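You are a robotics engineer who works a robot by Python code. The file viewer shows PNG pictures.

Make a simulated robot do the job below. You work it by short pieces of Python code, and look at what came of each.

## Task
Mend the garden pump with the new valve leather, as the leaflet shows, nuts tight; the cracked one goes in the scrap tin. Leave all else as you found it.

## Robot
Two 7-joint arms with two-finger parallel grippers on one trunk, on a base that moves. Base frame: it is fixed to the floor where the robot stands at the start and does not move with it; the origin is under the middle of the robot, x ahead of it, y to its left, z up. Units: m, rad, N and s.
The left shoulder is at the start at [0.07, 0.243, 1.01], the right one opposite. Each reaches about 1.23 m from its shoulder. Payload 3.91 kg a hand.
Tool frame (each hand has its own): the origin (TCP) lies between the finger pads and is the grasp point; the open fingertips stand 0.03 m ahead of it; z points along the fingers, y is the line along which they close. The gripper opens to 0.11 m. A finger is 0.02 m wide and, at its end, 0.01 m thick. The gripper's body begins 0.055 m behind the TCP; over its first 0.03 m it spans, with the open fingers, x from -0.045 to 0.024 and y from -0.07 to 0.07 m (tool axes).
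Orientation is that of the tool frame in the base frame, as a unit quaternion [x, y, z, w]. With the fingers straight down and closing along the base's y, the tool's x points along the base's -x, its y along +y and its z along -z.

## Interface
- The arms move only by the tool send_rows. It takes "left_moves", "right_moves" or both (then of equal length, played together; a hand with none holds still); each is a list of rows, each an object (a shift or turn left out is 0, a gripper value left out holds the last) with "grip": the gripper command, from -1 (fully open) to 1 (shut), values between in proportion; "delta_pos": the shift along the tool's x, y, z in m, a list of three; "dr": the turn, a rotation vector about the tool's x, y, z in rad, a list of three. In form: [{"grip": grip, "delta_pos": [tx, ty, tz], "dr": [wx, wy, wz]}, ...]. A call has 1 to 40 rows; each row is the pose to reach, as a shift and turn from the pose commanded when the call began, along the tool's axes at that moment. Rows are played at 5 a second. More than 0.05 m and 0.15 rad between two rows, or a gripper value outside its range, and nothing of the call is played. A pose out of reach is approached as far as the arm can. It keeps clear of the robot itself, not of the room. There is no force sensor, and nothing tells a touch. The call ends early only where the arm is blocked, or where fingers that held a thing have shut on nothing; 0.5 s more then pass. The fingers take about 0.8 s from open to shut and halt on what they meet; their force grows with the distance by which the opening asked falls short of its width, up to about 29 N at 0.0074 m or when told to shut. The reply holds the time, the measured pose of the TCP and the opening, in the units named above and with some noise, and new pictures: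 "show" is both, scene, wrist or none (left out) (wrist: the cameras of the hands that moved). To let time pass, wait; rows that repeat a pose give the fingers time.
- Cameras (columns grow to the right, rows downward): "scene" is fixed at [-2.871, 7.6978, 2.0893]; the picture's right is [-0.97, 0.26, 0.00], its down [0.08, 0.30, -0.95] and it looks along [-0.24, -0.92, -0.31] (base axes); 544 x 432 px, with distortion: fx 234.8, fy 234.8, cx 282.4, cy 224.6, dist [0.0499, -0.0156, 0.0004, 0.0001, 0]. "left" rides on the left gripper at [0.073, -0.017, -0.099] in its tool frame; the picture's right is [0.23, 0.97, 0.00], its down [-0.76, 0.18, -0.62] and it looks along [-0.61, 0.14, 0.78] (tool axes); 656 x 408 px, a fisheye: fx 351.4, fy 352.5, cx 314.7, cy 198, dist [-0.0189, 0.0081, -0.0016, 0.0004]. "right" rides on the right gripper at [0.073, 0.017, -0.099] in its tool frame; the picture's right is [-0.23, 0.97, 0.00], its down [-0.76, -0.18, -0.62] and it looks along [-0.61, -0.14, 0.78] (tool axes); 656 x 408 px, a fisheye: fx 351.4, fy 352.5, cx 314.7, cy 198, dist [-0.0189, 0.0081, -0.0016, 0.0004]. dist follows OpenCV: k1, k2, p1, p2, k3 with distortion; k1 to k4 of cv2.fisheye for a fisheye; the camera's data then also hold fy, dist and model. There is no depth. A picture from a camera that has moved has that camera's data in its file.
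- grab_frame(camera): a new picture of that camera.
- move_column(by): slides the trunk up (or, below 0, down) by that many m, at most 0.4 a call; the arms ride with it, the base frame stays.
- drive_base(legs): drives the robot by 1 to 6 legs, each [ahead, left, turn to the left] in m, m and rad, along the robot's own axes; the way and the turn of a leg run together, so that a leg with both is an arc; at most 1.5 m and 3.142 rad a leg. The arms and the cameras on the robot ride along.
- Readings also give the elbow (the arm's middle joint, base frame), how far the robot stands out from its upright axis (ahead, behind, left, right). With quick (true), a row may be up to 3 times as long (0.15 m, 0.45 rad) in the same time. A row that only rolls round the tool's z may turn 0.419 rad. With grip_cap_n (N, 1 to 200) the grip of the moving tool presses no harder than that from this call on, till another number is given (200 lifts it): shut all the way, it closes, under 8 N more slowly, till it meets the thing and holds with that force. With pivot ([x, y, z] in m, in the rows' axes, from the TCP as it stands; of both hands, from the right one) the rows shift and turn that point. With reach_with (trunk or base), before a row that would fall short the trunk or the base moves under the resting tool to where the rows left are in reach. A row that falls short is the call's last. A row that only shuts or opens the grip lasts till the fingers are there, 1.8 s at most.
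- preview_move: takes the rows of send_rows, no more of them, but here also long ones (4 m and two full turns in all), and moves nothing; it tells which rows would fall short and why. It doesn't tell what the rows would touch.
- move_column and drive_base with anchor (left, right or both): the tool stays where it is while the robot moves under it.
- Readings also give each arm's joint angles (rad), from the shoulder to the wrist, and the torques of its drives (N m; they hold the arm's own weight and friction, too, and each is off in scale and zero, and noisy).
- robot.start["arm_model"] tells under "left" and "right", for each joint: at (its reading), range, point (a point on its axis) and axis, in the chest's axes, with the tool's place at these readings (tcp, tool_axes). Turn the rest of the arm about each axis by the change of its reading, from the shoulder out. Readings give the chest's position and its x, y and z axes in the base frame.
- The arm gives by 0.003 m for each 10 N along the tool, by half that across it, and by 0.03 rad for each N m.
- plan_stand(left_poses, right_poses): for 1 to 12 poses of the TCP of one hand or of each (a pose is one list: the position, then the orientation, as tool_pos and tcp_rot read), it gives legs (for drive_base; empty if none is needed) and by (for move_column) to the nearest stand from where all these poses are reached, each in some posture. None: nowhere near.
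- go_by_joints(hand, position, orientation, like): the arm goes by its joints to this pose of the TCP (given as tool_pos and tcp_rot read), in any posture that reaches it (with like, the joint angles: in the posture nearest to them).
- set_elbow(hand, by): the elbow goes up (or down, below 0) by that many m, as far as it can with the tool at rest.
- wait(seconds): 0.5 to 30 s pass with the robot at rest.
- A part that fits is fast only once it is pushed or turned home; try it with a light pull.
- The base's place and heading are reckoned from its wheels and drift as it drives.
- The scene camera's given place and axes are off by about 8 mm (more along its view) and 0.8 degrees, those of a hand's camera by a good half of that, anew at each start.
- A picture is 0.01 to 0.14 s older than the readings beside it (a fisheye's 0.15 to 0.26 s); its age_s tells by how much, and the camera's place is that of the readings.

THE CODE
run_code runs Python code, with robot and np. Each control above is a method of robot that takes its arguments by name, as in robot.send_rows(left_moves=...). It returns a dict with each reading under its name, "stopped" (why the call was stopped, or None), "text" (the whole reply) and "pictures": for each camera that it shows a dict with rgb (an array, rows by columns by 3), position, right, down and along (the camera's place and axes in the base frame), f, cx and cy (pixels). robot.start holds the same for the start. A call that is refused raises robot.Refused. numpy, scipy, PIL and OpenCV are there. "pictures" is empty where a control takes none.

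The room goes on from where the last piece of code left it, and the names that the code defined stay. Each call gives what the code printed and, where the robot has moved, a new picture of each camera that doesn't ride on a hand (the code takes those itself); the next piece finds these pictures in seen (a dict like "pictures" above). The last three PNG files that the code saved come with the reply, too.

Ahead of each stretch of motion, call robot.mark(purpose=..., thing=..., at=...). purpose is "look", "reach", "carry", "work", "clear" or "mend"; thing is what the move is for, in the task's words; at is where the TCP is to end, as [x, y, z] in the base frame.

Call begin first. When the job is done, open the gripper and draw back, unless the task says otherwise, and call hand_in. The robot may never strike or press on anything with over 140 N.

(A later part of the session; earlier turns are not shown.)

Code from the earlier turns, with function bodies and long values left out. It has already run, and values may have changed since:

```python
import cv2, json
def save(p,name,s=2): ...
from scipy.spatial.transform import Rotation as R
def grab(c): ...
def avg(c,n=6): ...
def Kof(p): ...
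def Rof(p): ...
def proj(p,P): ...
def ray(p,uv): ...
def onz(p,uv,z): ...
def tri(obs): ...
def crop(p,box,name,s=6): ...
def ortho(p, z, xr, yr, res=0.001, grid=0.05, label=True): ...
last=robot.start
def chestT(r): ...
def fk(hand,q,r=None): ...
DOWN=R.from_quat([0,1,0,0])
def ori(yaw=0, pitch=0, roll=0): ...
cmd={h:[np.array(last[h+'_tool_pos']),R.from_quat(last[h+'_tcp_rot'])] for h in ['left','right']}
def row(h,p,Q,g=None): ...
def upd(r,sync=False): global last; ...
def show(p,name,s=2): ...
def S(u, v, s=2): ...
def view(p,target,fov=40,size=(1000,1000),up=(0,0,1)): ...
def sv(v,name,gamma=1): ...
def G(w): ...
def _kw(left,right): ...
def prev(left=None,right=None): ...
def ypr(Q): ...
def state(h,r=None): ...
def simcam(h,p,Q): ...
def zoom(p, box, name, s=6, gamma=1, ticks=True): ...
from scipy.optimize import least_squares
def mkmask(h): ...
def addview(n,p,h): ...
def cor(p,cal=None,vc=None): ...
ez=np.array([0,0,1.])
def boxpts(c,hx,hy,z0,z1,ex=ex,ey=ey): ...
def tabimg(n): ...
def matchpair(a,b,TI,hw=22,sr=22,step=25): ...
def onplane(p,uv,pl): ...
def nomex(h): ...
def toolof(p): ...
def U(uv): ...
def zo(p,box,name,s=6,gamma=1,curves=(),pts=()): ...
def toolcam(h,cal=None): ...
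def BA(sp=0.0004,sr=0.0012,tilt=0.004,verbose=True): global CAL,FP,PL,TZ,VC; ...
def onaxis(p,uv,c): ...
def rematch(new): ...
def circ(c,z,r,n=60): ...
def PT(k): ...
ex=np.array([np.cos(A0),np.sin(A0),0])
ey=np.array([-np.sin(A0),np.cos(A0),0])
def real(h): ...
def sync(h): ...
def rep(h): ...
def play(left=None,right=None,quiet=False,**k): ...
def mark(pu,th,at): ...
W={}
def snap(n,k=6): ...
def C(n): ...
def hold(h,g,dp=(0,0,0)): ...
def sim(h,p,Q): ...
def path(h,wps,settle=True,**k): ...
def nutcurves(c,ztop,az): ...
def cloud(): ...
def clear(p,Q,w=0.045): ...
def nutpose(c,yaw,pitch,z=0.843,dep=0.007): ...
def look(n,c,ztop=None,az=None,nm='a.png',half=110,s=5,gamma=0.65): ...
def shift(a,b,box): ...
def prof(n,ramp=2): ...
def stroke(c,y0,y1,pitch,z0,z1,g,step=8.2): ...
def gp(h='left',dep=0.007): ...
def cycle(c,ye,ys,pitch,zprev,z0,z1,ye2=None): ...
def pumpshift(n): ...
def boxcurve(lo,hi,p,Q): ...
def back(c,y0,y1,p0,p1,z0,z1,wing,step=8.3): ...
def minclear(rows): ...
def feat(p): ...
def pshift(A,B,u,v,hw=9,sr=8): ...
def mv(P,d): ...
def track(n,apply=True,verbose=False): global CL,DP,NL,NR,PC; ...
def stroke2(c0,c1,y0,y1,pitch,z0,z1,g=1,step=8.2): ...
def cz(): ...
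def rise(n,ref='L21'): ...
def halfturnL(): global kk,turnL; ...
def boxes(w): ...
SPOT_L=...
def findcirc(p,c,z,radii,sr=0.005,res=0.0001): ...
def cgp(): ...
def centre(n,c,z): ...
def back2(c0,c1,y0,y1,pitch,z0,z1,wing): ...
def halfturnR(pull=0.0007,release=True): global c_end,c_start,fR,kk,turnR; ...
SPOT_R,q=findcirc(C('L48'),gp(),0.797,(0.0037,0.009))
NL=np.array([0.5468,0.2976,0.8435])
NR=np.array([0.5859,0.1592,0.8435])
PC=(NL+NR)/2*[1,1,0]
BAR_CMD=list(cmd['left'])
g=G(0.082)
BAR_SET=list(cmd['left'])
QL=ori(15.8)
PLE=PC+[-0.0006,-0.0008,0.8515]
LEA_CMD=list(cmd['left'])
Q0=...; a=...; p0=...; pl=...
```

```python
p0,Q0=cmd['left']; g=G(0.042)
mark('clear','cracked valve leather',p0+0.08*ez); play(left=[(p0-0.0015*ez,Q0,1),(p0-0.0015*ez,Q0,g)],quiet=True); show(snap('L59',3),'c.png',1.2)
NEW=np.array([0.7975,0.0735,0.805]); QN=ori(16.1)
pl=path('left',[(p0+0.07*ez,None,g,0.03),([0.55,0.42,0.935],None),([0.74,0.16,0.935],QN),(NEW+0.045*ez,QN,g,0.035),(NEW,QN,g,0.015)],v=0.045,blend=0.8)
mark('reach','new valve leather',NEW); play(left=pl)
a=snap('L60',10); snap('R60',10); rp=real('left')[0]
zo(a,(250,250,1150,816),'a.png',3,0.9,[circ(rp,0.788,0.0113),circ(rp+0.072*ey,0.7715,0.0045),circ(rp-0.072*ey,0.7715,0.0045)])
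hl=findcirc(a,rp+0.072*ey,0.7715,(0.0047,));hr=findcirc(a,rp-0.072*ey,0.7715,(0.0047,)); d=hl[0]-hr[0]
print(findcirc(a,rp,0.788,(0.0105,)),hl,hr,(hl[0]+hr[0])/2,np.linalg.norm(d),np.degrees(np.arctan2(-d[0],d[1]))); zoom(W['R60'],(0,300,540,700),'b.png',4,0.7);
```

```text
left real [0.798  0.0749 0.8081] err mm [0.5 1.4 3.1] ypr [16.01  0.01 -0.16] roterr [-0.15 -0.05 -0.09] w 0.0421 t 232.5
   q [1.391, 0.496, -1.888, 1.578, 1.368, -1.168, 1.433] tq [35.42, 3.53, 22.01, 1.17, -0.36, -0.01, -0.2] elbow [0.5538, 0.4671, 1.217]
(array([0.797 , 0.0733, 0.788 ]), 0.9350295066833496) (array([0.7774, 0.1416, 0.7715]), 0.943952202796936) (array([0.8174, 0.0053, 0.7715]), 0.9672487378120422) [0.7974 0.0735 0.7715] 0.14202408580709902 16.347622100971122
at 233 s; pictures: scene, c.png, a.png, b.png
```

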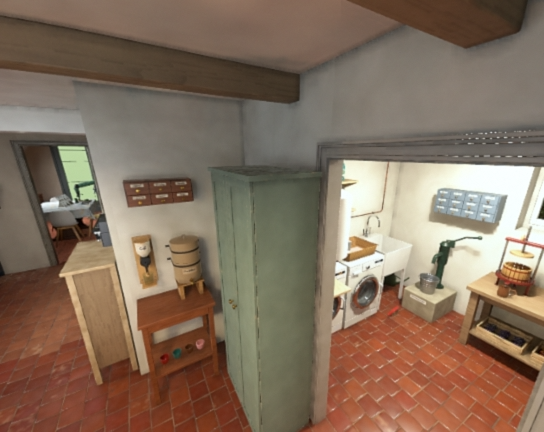

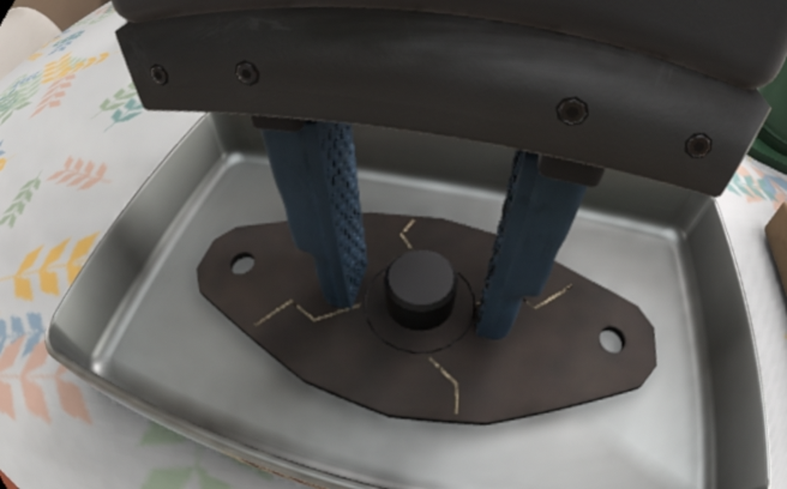

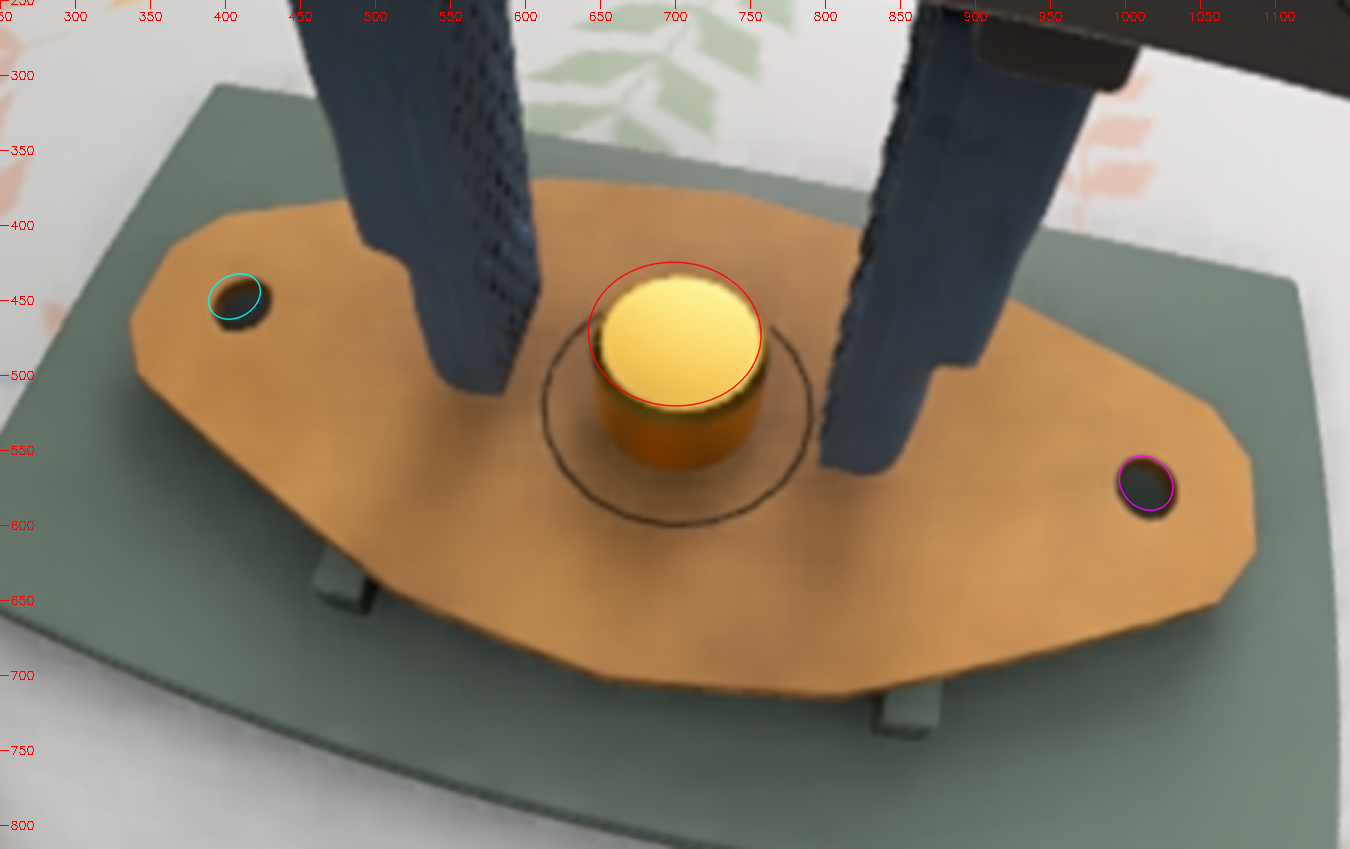

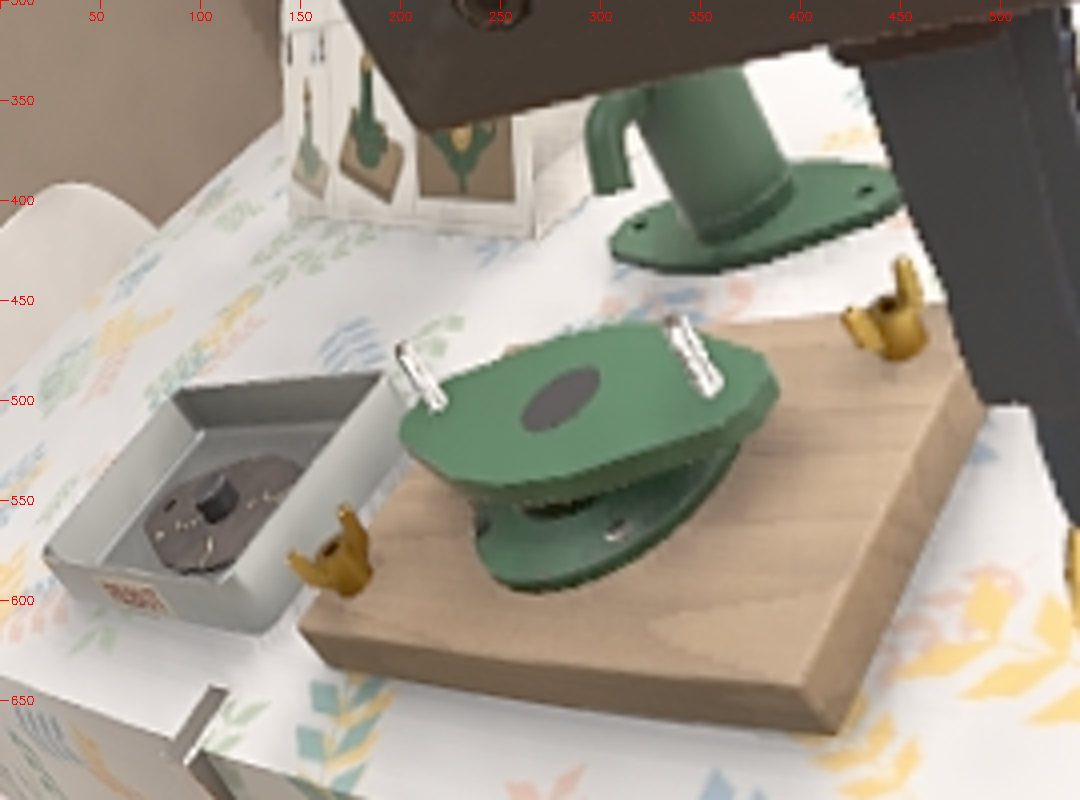

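```python
play(left=[(cmd['left'][0]+[0.0001,-0.0012,-0.003],cmd['left'][1],G(0.04)),(cmd['left'][0]+[0.0001,-0.0012,-0.003],cmd['left'][1],1)]); snap('L61',10)
def intool(n):
    # the picture as seen from a hand at the origin, fingers down (x ahead, y left)
    c=sim(W[n]['hand'],np.zeros(3),DOWN); c['rgb']=W[n]['rgb']; return c
SP=0.1437
def pair(n,z,r,guess=(0,0),sr=0.006,fit=True):
    c=intool(n); g=np.array([guess[0],guess[1],0.]); gl=g+[0,SP/2,0]; gr=g-[0,SP/2,0]
    for it in range(3 if fit else 1):
        a,qa=findcirc(c,gl,z,r,sr); b,qb=findcirc(c,gr,z,r,sr); d=a-b; k=SP/np.linalg.norm(d)
        if fit: gl=c['position']+(a-c['position'])*k; gr=c['position']+(b-c['position'])*k; z=gl[2]; a,b=gl,gr
    m=(a+b)/2; ang=np.degrees(np.arctan2(-d[0],d[1])); print(n,'mid mm',(m*1000).round(1),'ang',round(ang,2),'q',round(qa,2),round(qb,2),'k',round(k,4)); return m,ang
mo,ao=pair('L57',-0.0345,(0.0047,)); pair('L58',-0.0345,(0.0047,)); pair('L60',-0.038,(0.0047,)); mn,an=pair('L61',-0.0345,(0.0047,))
c=intool('L56'); print('knob',findcirc(c,np.zeros(3),mo[2]+0.0165,(0.0105,)),findcirc(intool('L61'),np.zeros(3),mn[2]+0.0165,(0.0105,)))
cs=[circ(mo+s*SP/2*np.array([-np.sin(np.radians(ao)),1,0]),z,r) for s in (1,-1) for z,r in ((mo[2],0.0047),(mo[2],0.0035),(mo[2]+0.0235,0.0035))]
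sv(np.hstack([zo(c,(340,340,480,490),None,8,0.6,cs),zo(c,(960,470,1100,620),None,8,0.6,cs)]),'a.png')
```

```text
left real [0.7986 0.0721 0.8047] err mm [ 1.  -0.2  2.7] ypr [15.94  0.   -0.34] roterr [-0.32 -0.09 -0.16] w 0.0229 t 233.4
   q [1.386, 0.496, -1.887, 1.574, 1.367, -1.164, 1.431] tq [34.97, 4.54, 21.72, 1.06, -0.28, -0.14, -0.16] elbow [0.5533, 0.4693, 1.2112]
L57 mid mm [ -0.3   0.1 -34.9] ang -0.0 q 0.84 0.77 k 1.0
L58 mid mm [ -0.3   0.2 -35. ] ang -0.0 q 0.72 0.9 k 1.0
L60 mid mm [ -0.1  -0.8 -38.2] ang 0.24 q 0.94 0.96 k 1.0
L61 mid mm [  0.3   0.1 -32.1] ang 0.23 q 0.95 0.97 k 1.0
knob (array([ 0.0009, -0.0001, -0.0184]), 0.8078559637069702) (array([ 0.0001, -0.0002, -0.0156]), 0.9569100737571716)
at 233 s; pictures: scene, a.png
```

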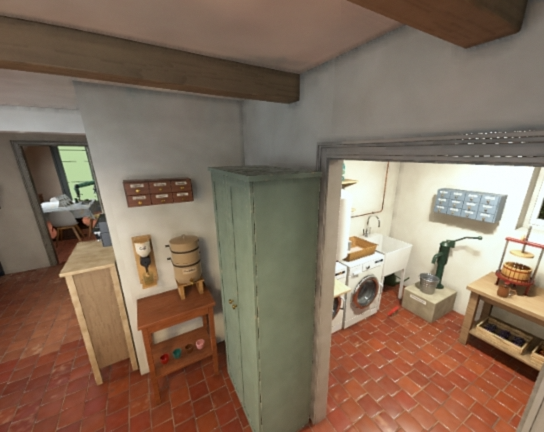

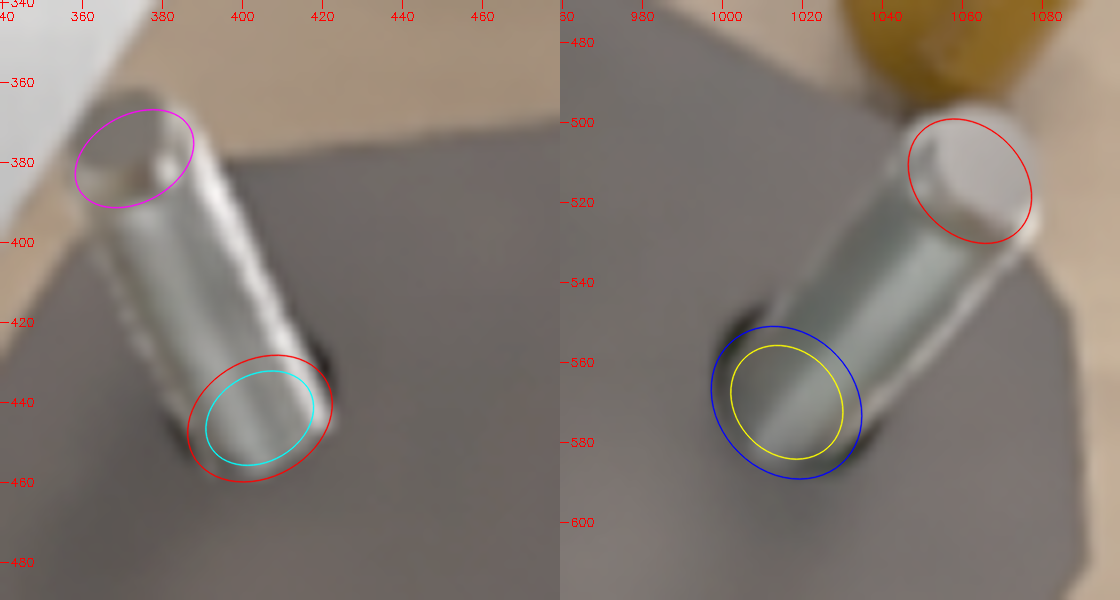

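```python
p0,Q0=cmd['left']; QS=R.from_euler('z',ao-an,degrees=True)*LEA_CMD[1]
SEAT=LEA_CMD[0]+R.from_euler('z',16,degrees=True).apply(mo-mn); HOV=SEAT+0.031*ez
pl=path('left',[(p0+0.035*ez,None,None,0.015),(p0+0.095*ez-0.04*ex+0.02*ey,None),(HOV+0.025*ez+0.01*ex,QS),(HOV+0.012*ez,QS,None,0.012),(HOV,QS,None,0.006)],v=0.035,blend=0.8)
mark('carry','new valve leather',SEAT); play(left=pl); snap('L62',10); snap('R62',10)
def opatch(p,P,hw,res):
    im=np.log(ortho(p,P[2],(P[0]-hw,P[0]+hw+1e-7),(P[1]-hw,P[1]+hw+1e-7),res,0).astype(np.float32).clip(8,240))
    return cv2.GaussianBlur(im,(0,0),0.0005/res)-cv2.GaussianBlur(im,(0,0),0.003/res)
def locate(n,ref,feats,verbose=True,res=0.00025,thr=0.75):
    a,b=C(ref),C(n); obs=[]
    for P,hw in feats:
        P=np.array(P); sr=0.006; A=opatch(a,P,hw+sr,res); k=int(round(sr/res)); A=A[k:-k,k:-k]; B=opatch(b,P,hw+sr,res)
        s=cv2.matchTemplate(B,A,cv2.TM_CCOEFF_NORMED); s=cv2.resize(s,None,fx=5,fy=5,interpolation=cv2.INTER_CUBIC); _,mx,_,(j,i)=cv2.minMaxLoc(s)
        d=-np.array([(i-2)/5-k,(j-2)/5-k,0])*res
        ins=all((8<u[0]<647 and 8<u[1]<399) for u in (proj(a,P),proj(b,P)))
        if verbose: print('  ',P,(d[:2]*1000).round(1),round(mx,2),ins)
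        if mx>thr and ins: obs.append((P,proj(b,P+d)))
    f=lambda x:np.r_[np.concatenate([(proj(cor(W[n],None,x),P)-uv)/0.3 for P,uv in obs]),x[:3]/0.002,x[3:]/0.003]
    s=least_squares(f,np.zeros(6),loss='soft_l1',x_scale=0.001); x=s.x; t,Q=toolof(W[n]); cp=b['position']; dR=R.from_rotvec(x[3:])
    print(n,'vs',ref,'n',len(obs),'corr',(x*1000).round(1),'rms px',round(float(np.sqrt(np.mean(s.fun[:-6]**2))*0.3),2))
    return cp+x[:3]+dR.apply(t-cp),dR*Q
PCs=np.array([0.566,0.2295,0]); e1=R.from_euler('z',16,degrees=True).apply([1,0,0]); e2=np.cross(ez,e1)
FE=[(PCs-0.036*e1+0.036*e2+0.792*ez,0.007),(PCs-0.036*e1-0.036*e2+0.792*ez,0.007),(SPOT_L+0.796*ez,0.011),(SPOT_R*[1,1,0]+0.796*ez,0.011)]+[(PCs+a*0.083*e1+b*0.129*e2+0.7795*ez,0.01) for a in (1,-1) for b in (1,-1)]+[(PCs-0.058*e1+0.787*ez,0.012),([0.44,0.402,0.788],0.012),([0.568,0.44,0.788],0.012),([0.712,0.16,0.758],0.012),([0.705,0.0,0.754],0.03),([0.70,0.195,0.754],0.015),([0.52,0.04,0.754],0.025),([0.43,0.30,0.754],0.015)]
def held(t,Q,m): return t+(Q*DOWN.inv()).apply(m)
t,Q=toolof(W['L56']); TGT=held(t,Q,mo); TANG=ypr(Q)[0]+ao; print('target',TGT,TANG)
t,Q=locate('L57','L56',FE,False); print((held(t,Q,mo)-TGT)*1000,ypr(Q))
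mn,an=pair('L62',-0.0325,(0.0047,)); t,Q=locate('L62','L56',FE); print((held(t,Q,mn)-TGT)*1000,ypr(Q)[0]+an-TANG,ypr(Q))
show(W['L62'],'a.png',1.5)
rL=onz(C('R60'),S(201.5,473),0.842); rR=onz(C('R60'),S(337,461),0.842); print(rL,rR)
zo(C('R62'),(150,400,400,560),'b.png',10,0.7,[np.array([r_-0.026*ez,r_+0.015*ez]) for r_ in (rL,rR)]+[circ(r_,0.849,0.005) for r_ in (rL,rR)]);
```

```text
left real [0.5655 0.2296 0.8793] err mm [1.  1.2 0.6] ypr [15.89 -0.03 -0.29] roterr [-0.29 -0.05  0.33] w 0.0229 t 237.1
   q [1.47, 0.953, -1.984, 2.222, 1.185, -1.223, 1.632] tq [25.01, 5.15, 18.94, 3.5, -0.36, 0.02, -0.12] elbow [0.4068, 0.6628, 1.267]
target [0.566  0.2292 0.8177] 15.939503661234502
L57 vs L56 n 7 corr [ 0.6 -0.5  1.2 -2.1  0.2 -0.5] rms px 0.88
[ 0.2264 -0.1821 36.0453] [15.8781  0.0093 -0.5065]
L62 mid mm [  0.2   0.5 -32.6] ang 0.48 q 0.6 0.78 k 1.0
   [0.5215 0.2542 0.792 ] [0.4 0.2] 0.92 True
   [0.5413 0.185  0.792 ] [0.2 1.2] 0.91 True
   [0.4814 0.3161 0.796 ] [ 1.2 -0.8] 0.91 True
   [0.6503 0.1464 0.796 ] [-1.   1.6] 0.69 True
   [0.6102 0.3764 0.7795] [-0.1 -1.1] 0.92 True
   [0.6813 0.1284 0.7795] [-4.4  2.6] 0.93 True
   [0.4507 0.3306 0.7795] [ 2.6 -4.2] 0.76 True
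   [0.5218 0.0826 0.7795] [6.1 6.1] 1.0 False
   [0.5102 0.2135 0.787 ] [0.2 4. ] 0.99 False
   [0.44  0.402 0.788] [ 1.6 -1.4] 0.96 True
   [0.568 0.44  0.788] [ 0.3 -1.5] 0.96 True
   [0.712 0.16  0.758] [-0.9  1.1] 0.97 True
   [0.705 0.    0.754] [-1.3  0.3] 0.01 False
   [0.7   0.195 0.754] [-0.7  1.2] 0.5 True
   [0.52  0.04  0.754] [6.1 6.1] 1.0 False
   [0.43  0.3   0.754] [2.4 3.4] 0.99 False
L62 vs L56 n 9 corr [-0.5 -0.2  3.1 -4.2  2.4  0.4] rms px 1.23
[-1.1951  0.0442 31.8421] 0.456495435296949 [15.9172 -0.2245 -0.4851]
[0.5469 0.2988 0.842 ] [0.5851 0.159  0.842 ]
at 237 s; pictures: scene, a.png, b.png
```

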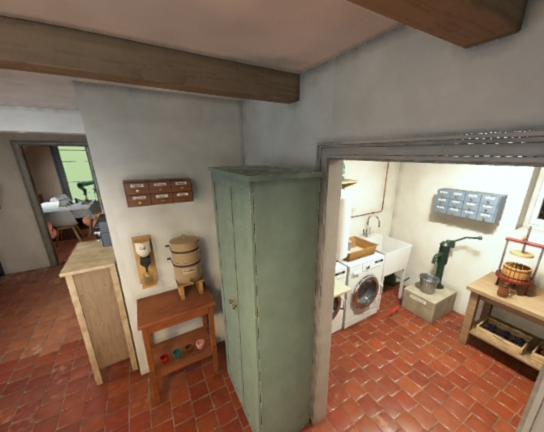

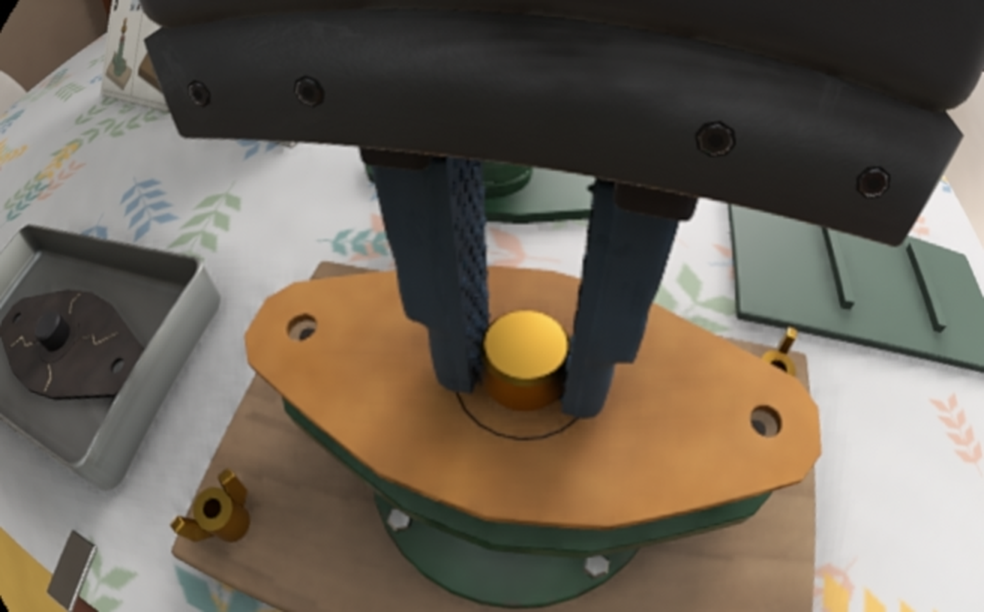

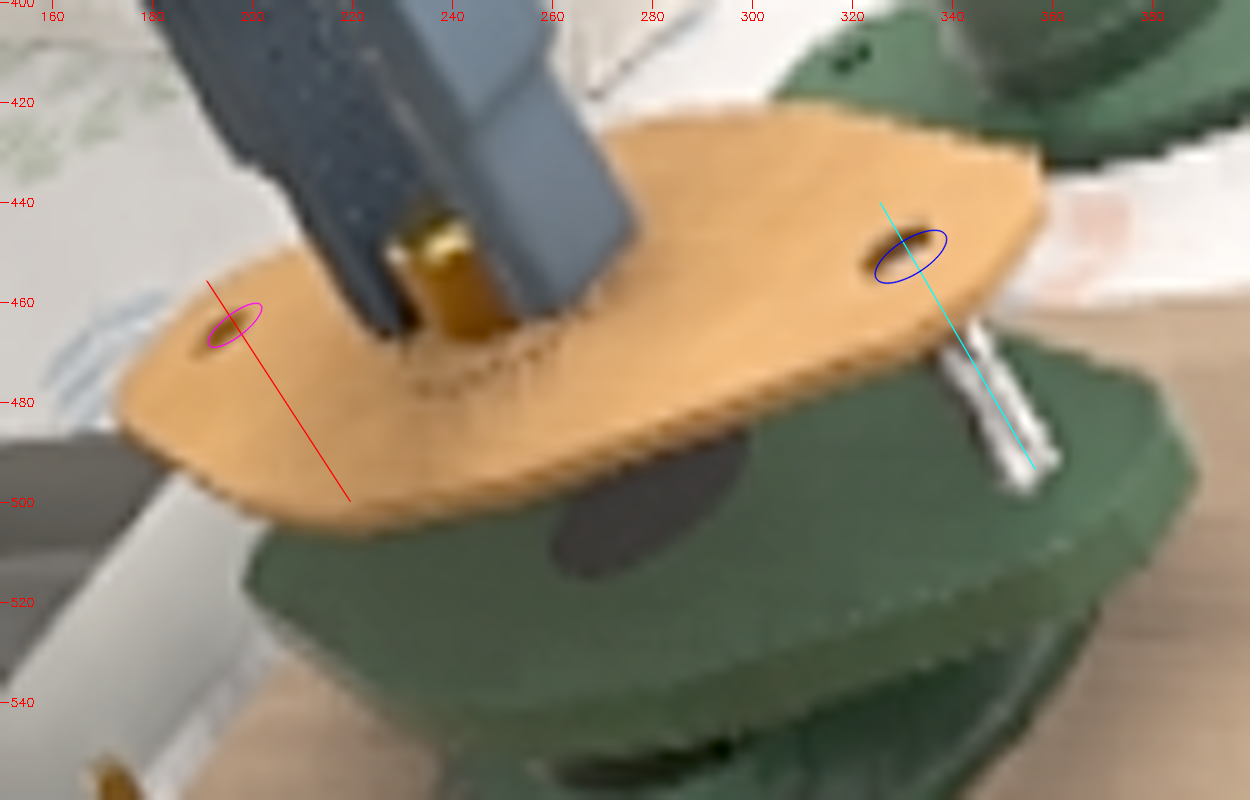

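```python
p0,Q0=cmd['left']; Q1=R.from_euler('z',-0.3,degrees=True)*Q0; p1=p0+[0.001,0.0001,0]
mark('work','new valve leather',p1-0.031*ez)
play(left=[(p1-d*ez,Q1,1) for d in (0.001,0.003,0.006,0.009,0.0118,0.012)]); snap('L63',6); snap('R63',6)
A,B=feat(W['L62']),feat(W['L63']); ch=[pshift(A,B,700,560,20,8),pshift(A,B,700,450,20,8)]; print(ch)
sv(np.hstack([zoom(W['L63'],(320,350,480,510),None,7,0.7),zoom(W['L63'],(950,470,1110,630),None,7,0.7)]),'a.png'); zoom(W['R63'],(150,400,400,560),'b.png',8,0.7);
```

```text
left real [0.5651 0.2297 0.8676] err mm [-0.3  1.2  0.9] ypr [15.54  0.19 -0.03] roterr [ 0.02 -0.19  0.27] w 0.0229 t 238.6
   q [1.454, 0.946, -1.988, 2.21, 1.164, -1.218, 1.628] tq [24.78, 5.17, 19.36, 4.14, -0.31, -0.19, -0.06] elbow [0.4098, 0.6614, 1.2603]
[(array([-0.0696,  0.0259]), 0.9915661215782166), (array([0.0307, 0.0054]), 0.9982575178146362)]
at 239 s; pictures: scene, a.png, b.png
```

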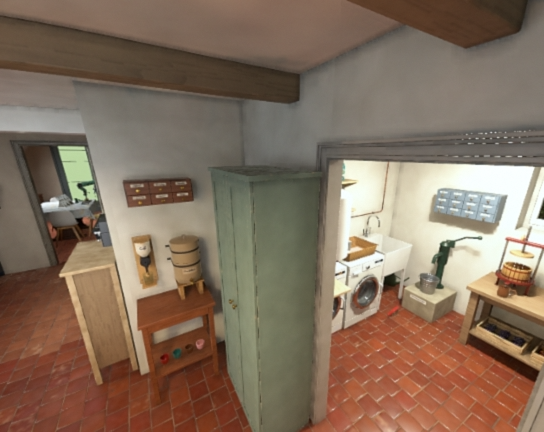

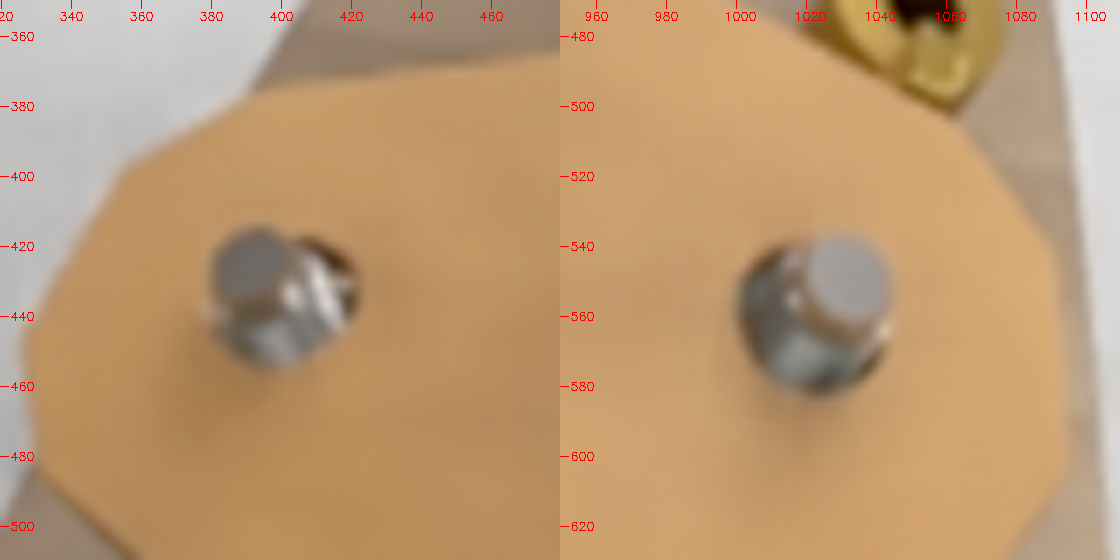

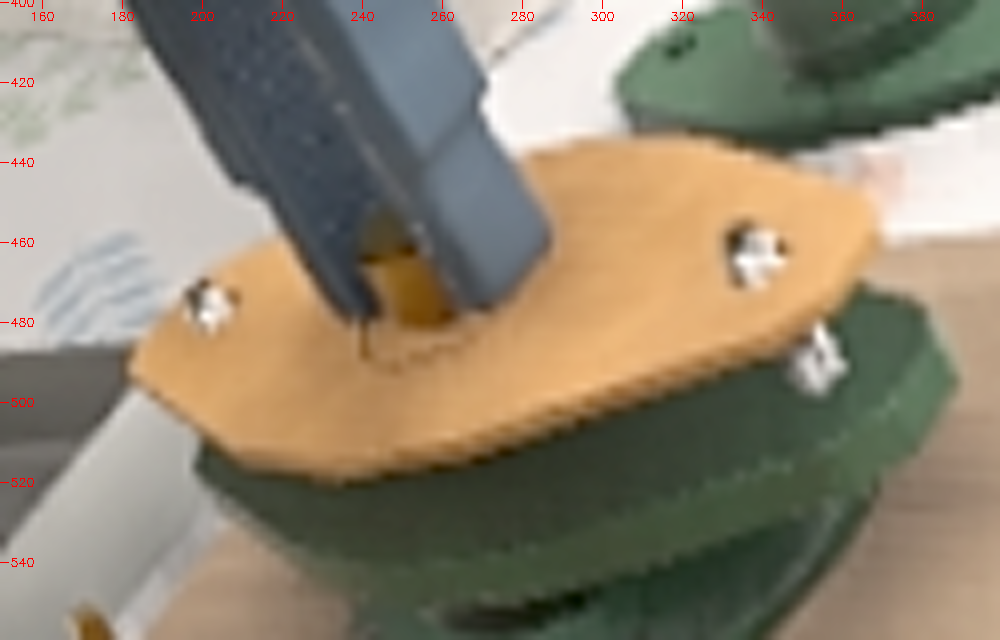

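```python
p0,Q0=cmd['left']; p1=p0+[-0.0002,0.0002,0]
play(left=[(p1-d*ez,Q0,1) for d in (0.003,0.008,0.013,0.017,0.020,0.0215,0.0224,0.0225)]); snap('L64',8); snap('R64',8)
mn,an=pair('L61',-0.0325,(0.0047,)); c=intool('L64')
cs=[circ(mn+s*SP/2*np.array([-np.sin(np.radians(an)),1,0]),z,r) for s in (1,-1) for z,r in ((mn[2],0.0047),(mn[2],0.0035),(mn[2]+0.0235,0.0035))]
sv(np.hstack([zo(c,(340,340,480,490),None,8,0.6,cs),zo(c,(960,470,1100,620),None,8,0.6,cs)]),'a.png')
sv(np.vstack([zoom(W[n],(150,420,410,570),None,8,0.7) for n in ('R56','R64')]),'b.png')
```

```text
left real [0.5641 0.2293 0.8512] err mm [-1.2  0.5  7. ] ypr [15.4  -0.05 -0.14] roterr [-0.15  0.01  0.14] w 0.0229 t 240.3
   q [1.424, 0.939, -1.99, 2.187, 1.141, -1.199, 1.623] tq [21.06, 7.58, 13.35, 1.01, -0.84, 0.2, -0.25] elbow [0.412, 0.6592, 1.2496]
L61 mid mm [  0.2   0.1 -32.1] ang 0.24 q 0.95 0.97 k 1.0
at 240 s; pictures: scene, a.png, b.png
```

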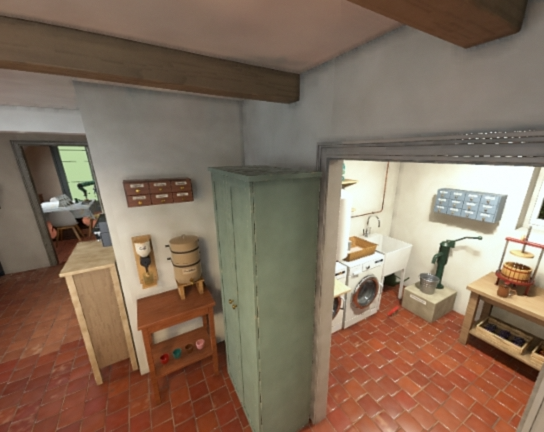

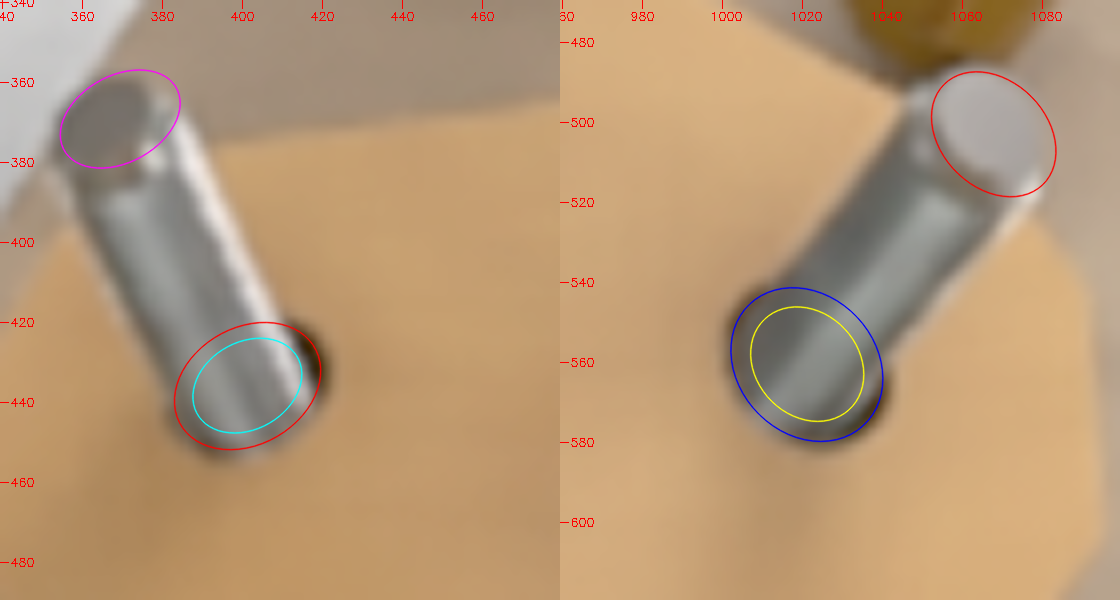

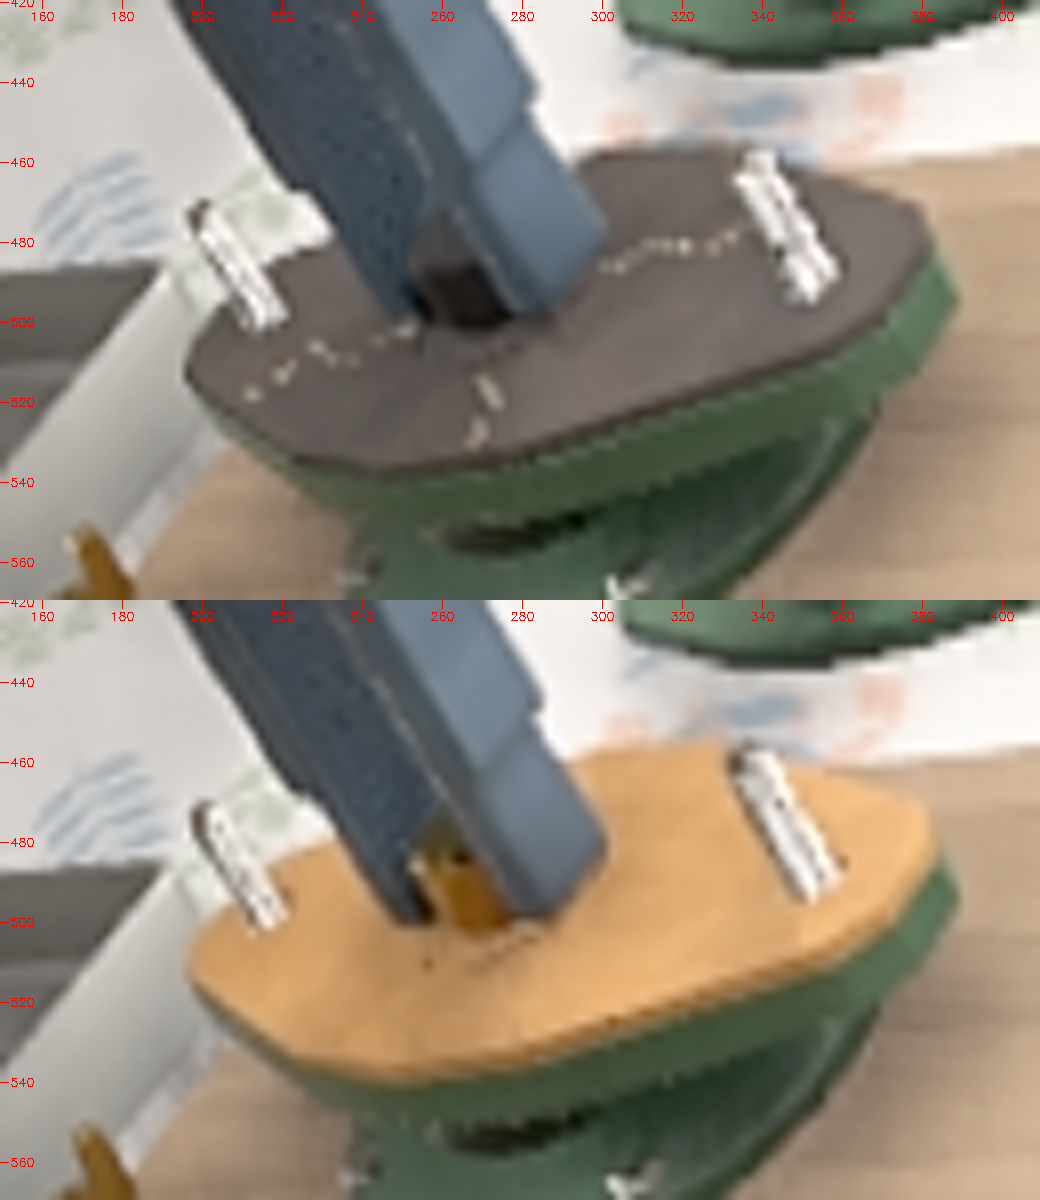

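```python
p0,Q0=cmd['left']; p0=p0+0.0055*ez
mark('clear','new valve leather',p0+0.05*ez); play(left=[(p0,Q0,1),(p0,Q0,G(0.045))],quiet=True); snap('L65',8)
PB2=BAR_SET[0]+[0,0,0.001]; QB2=BAR_SET[1]; g=G(0.086)
pl=path('left',[(p0+0.045*ez,None,G(0.05),0.025),(p0+0.095*ez+0.07*ex+0.03*ey,QB2,g),(PB2+0.095*ez,QB2,g),(PB2+0.05*ez,QB2,g,0.025),(PB2,QB2,G(0.08),0.02)],v=0.035,blend=0.8)
print([(round(float(np.linalg.norm((x[0]-PB2)[:2])),3),round(float(x[0][2]-0.03),3)) for x in pl])
mark('reach','barrel of the garden pump',PB2); play(left=pl); snap('L66',8); snap('R66',8)
mb0,ab0=pair('L51',-0.093,(0.0047,)); pair('L52',-0.093,(0.0047,)); m,a_=pair('L66',-0.093,(0.0047,))
for n in ('L50','L51','L66'): print(findcirc(intool(n),np.zeros(3),0.022+(m[2]-mb0[2] if n=='L66' else 0),(0.029,0.0235)))
show(W['L66'],'a.png',1.5); zoom(W['R66'],(100,300,540,700),'b.png',4,0.7);
```

```text
[(0.213, 0.83), (0.21, 0.849), (0.198, 0.87), (0.174, 0.889), (0.145, 0.905), (0.114, 0.914), (0.08, 0.916), (0.047, 0.917), (0.018, 0.914), (0.003, 0.9), (0.0, 0.879), (0.0, 0.858), (0.0, 0.84), (0.0, 0.828), (0.0, 0.824), (0.0, 0.824)]
left real [0.7396 0.3511 0.8547] err mm [-0.4  1.1  1.2] ypr [16.15  0.03  0.01] roterr [ 0.02 -0.02  0.05] w 0.0799 t 244.8
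   q [1.491, 0.962, -1.955, 1.805, 1.384, -1.143, 1.18] tq [28.33, 6.03, 21.67, 1.77, -0.33, 0.02, -0.21] elbow [0.4031, 0.6671, 1.2742]
L51 mid mm [ -0.2   0.1 -95.4] ang -0.0 q 0.68 0.58 k 1.0
L52 mid mm [ -0.5  -0.1 -94.7] ang -0.24 q 0.82 0.87 k 1.0
L66 mid mm [ -0.4  -0.3 -94.4] ang -0.12 q 0.58 0.62 k 1.0
(array([-0.0009, -0.0008,  0.022 ]), 0.48739540576934814)
(array([-0.001 , -0.0008,  0.022 ]), 0.4835060238838196)
(array([-0.0021, -0.0012,  0.0229]), 0.4754457473754883)
at 245 s; pictures: scene, a.png, b.png
```

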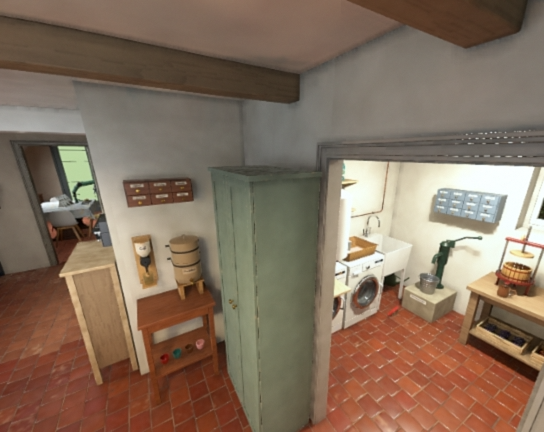

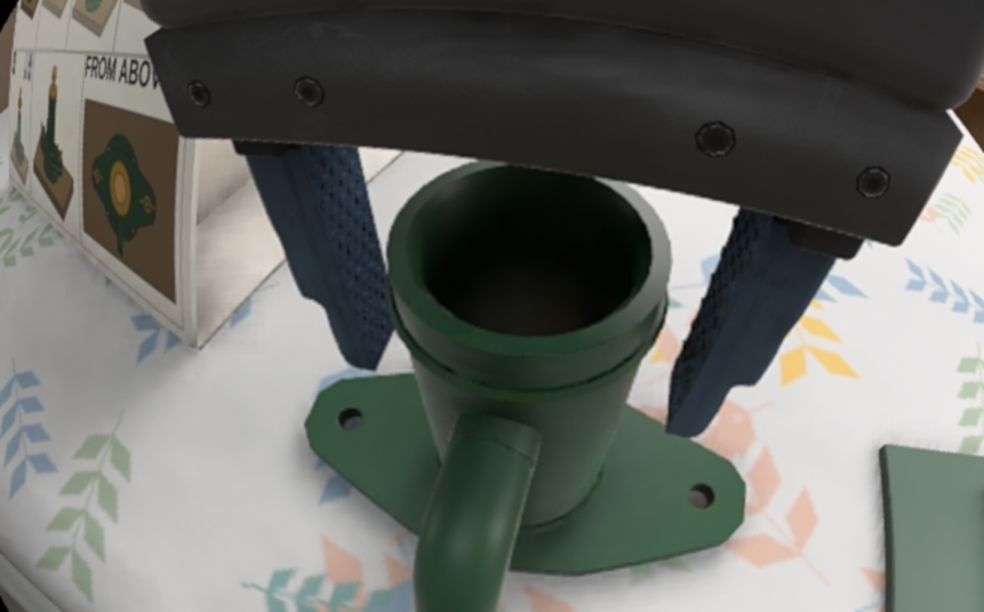

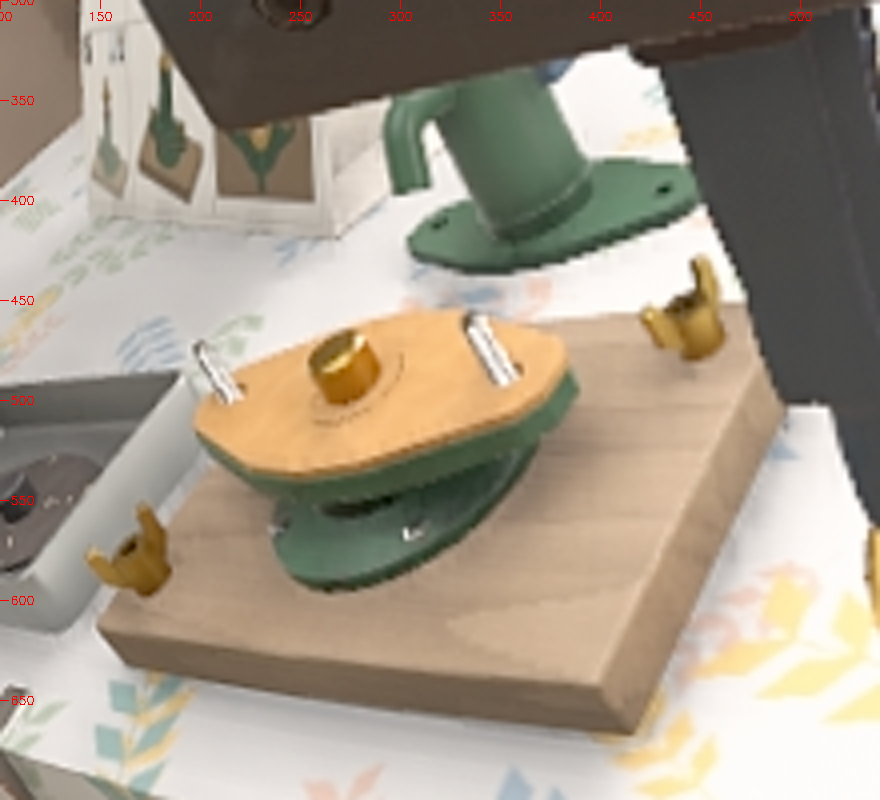

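```python
mark('carry','barrel of the garden pump',BAR_CMD[0]); play(left=hold('left',1,(0.0001,-0.0003,0)))
p0,Q0=cmd['left']; HOV=BAR_CMD[0]+0.0295*ez+[0.0005,0,0]; QS=BAR_CMD[1]
pl=path('left',[(p0+0.02*ez,None,None,0.012),(p0+0.115*ez-0.03*ex-0.01*ey,None),(HOV+0.025*ez+0.01*ex,QS),(HOV+0.012*ez,QS,None,0.012),(HOV,QS,None,0.005)],v=0.03,blend=0.8)
print([(round(float(np.linalg.norm((x[0]-HOV)[:2])),3),round(float(x[0][2]-0.103),3)) for x in pl])
play(left=pl); snap('L67',10); snap('R67',10)
FE2=[f for i,f in enumerate(FE) if i not in (8,)]
t,Q=toolof(W['L50']); TGT=held(t,Q,mb0); TANG=ypr(Q)[0]+ab0
m,a_=pair('L67',mb0[2],(0.0047,),fit=False); t,Q=locate('L67','L50',FE2); print((held(t,Q,m)-TGT)*1000,ypr(Q)[0]+a_-TANG,ypr(Q))
A,B=feat(W['L51']),feat(W['L67']); print([pshift(A,B,*u) for u in [(466,559),(934,662),(660,590),(700,445)]])
show(W['L67'],'a.png',1.5)
zo(C('R67'),(150,400,400,560),'b.png',10,0.7,[np.array([r_-0.026*ez,r_+0.025*ez]) for r_ in (rL,rR)]+[circ(r_,0.858,0.005) for r_ in (rL,rR)]);
```

```text
left real [0.74   0.3512 0.8545] err mm [-0.1  1.5  1. ] ypr [16.13 -0.01 -0.06] roterr [-0.06 -0.01  0.03] w 0.0579 t 245.9
   q [1.489, 0.962, -1.955, 1.803, 1.386, -1.141, 1.178] tq [30.62, 2.73, 22.6, 0.21, -0.96, -1.05, 0.04] elbow [0.4031, 0.6671, 1.2742]
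[(0.213, 0.756), (0.212, 0.767), (0.207, 0.786), (0.199, 0.811), (0.189, 0.837), (0.174, 0.857), (0.151, 0.866), (0.122, 0.868), (0.093, 0.869), (0.064, 0.87), (0.037, 0.871), (0.015, 0.869), (0.004, 0.863), (0.001, 0.856), (0.0, 0.852), (0.0, 0.849), (0.0, 0.848), (0.0, 0.848)]
left real [0.5641 0.2297 0.9526] err mm [-1.   1.   2.1] ypr [16.3   0.07 -0.19] roterr [-0.16 -0.12  0.2 ] w 0.0578 t 249.6
   q [1.566, 0.986, -1.937, 2.286, 1.295, -1.3, 1.627] tq [28.34, 1.75, 25.08, 3.99, -0.11, -0.09, -0.18] elbow [0.397, 0.6751, 1.2984]
L67 mid mm [  1.1  -0.1 -95.4] ang -0.0 q 0.68 0.59 k 0.9938
   [0.5215 0.2542 0.792 ] [0.4 4.2] 0.41 True
   [0.5413 0.185  0.792 ] [-1.4  0.6] 0.81 True
   [0.4814 0.3161 0.796 ] [-1.7  0.3] 0.97 True
   [0.6503 0.1464 0.796 ] [-0.8  0.6] 0.92 True
   [0.6102 0.3764 0.7795] [ 6.1 -6.1] 0.33 True
   [0.6813 0.1284 0.7795] [-0.6  0.7] 0.95 True
   [0.4507 0.3306 0.7795] [-1.3 -0.4] 0.7 True
   [0.5218 0.0826 0.7795] [6.1 6.1] 1.0 False
   [0.44  0.402 0.788] [-2.   0.3] 0.93 True
   [0.568 0.44  0.788] [-2.1  0.6] 0.99 True
   [0.712 0.16  0.758] [-0.3  0.2] 0.85 True
   [0.705 0.    0.754] [-0.1  0.1] 1.0 True
   [0.7   0.195 0.754] [-0.   2.6] 0.56 True
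   [0.52  0.04  0.754] [6.1 6.1] 1.0 False
   [0.43  0.3   0.754] [1.8 2.4] 1.0 False
L67 vs L50 n 8 corr [ 1.8 -0.8 -0.5  1.7  1.4 -2.3] rms px 0.17
[ 1.1947 -0.3616 31.1653] -0.08920946722149381 [16.1669  0.0221 -0.0683]
[(array([ 0.316 , -2.0358]), 0.9796128273010254), (array([ 0.4732, -2.56  ]), 0.9433192014694214), (array([ 2.067 , -3.1878]), 0.7696959376335144), (array([ 1.9949, -4.9   ]), 0.99443119764328)]
at 250 s; pictures: scene, a.png, b.png
```

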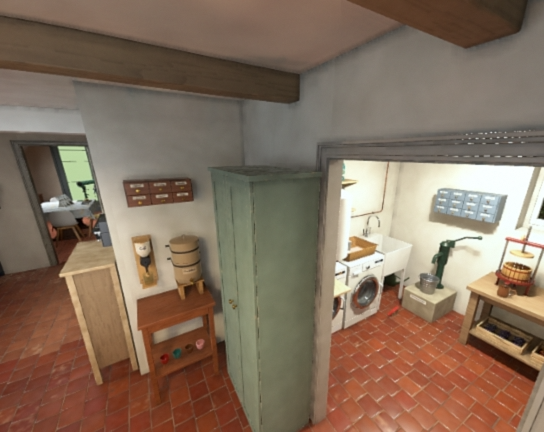

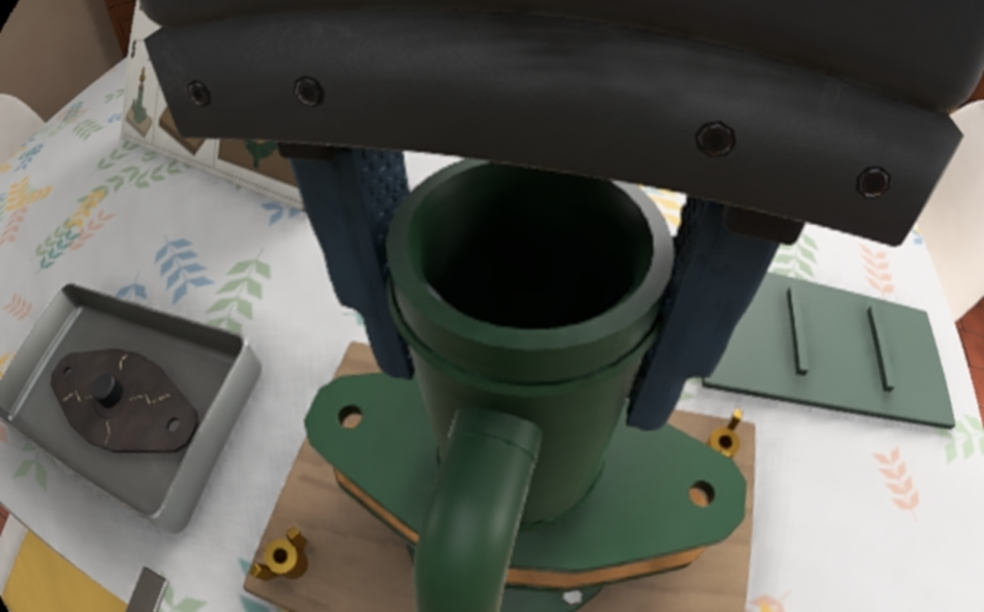

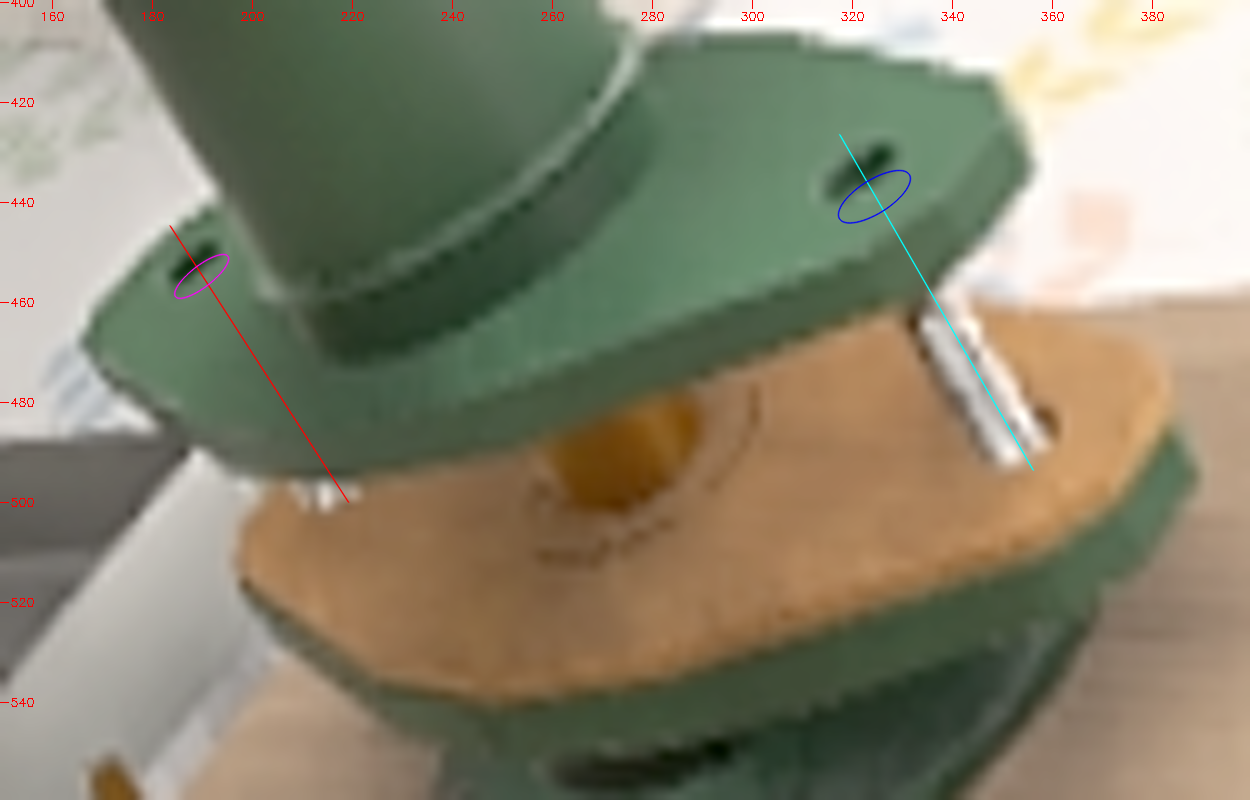

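```python
p0,Q0=cmd['left']; p1=p0+[-0.0005,0.0002,0]
mark('work','barrel of the garden pump',p1-0.033*ez)
play(left=[(p1-d*ez,Q0,1) for d in (0.002,0.005,0.008,0.011,0.014,0.0158,0.016)]); snap('L68',4); snap('R68',4)
A,B=feat(W['L67']),feat(W['L68']); ch=[pshift(A,B,*u) for u in [(660,590),(700,445)]]; print(ch)
e=real('left')[0]-cmd['left'][0]
if e[2]<0.004 and max(abs(c[0]).max() for c in ch)<1.5 and last['left_joint torques'][2]>21:
    play(left=[(p1-d*ez,Q0,1) for d in (0.019,0.024,0.028,0.031,0.0335,0.0355,0.0364,0.0365)])
snap('L69',8); snap('R69',8); show(W['L69'],'a.png',1.5)
sv(np.vstack([zoom(W[n],(150,420,410,570),None,8,0.7) for n in ('R50','R69')]),'b.png')
```

```text
left real [0.5646 0.2294 0.9365] err mm [-0.1  0.4  2. ] ypr [16.22  0.14 -0.12] roterr [-0.08 -0.17  0.12] w 0.0578 t 251.2
   q [1.555, 0.977, -1.957, 2.276, 1.272, -1.281, 1.632] tq [28.53, 3.01, 25.27, 4.04, -0.29, 0.05, -0.17] elbow [0.4002, 0.6731, 1.2958]
[(array([-0.0276, -0.0046]), 0.9804002046585083), (array([-0.0234,  0.0089]), 0.9995152354240417)]
left real [0.5633 0.2298 0.9202] err mm [-1.3  0.8  6.2] ypr [16.19 -0.11 -0.02] roterr [-0.05  0.1   0.09] w 0.0578 t 253.0
   q [1.527, 0.972, -1.962, 2.258, 1.25, -1.267, 1.63] tq [23.34, 2.53, 19.04, 3.34, -0.48, 0.77, -0.15] elbow [0.3989, 0.6694, 1.2849]
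at 253 s; pictures: scene, a.png, b.png
```

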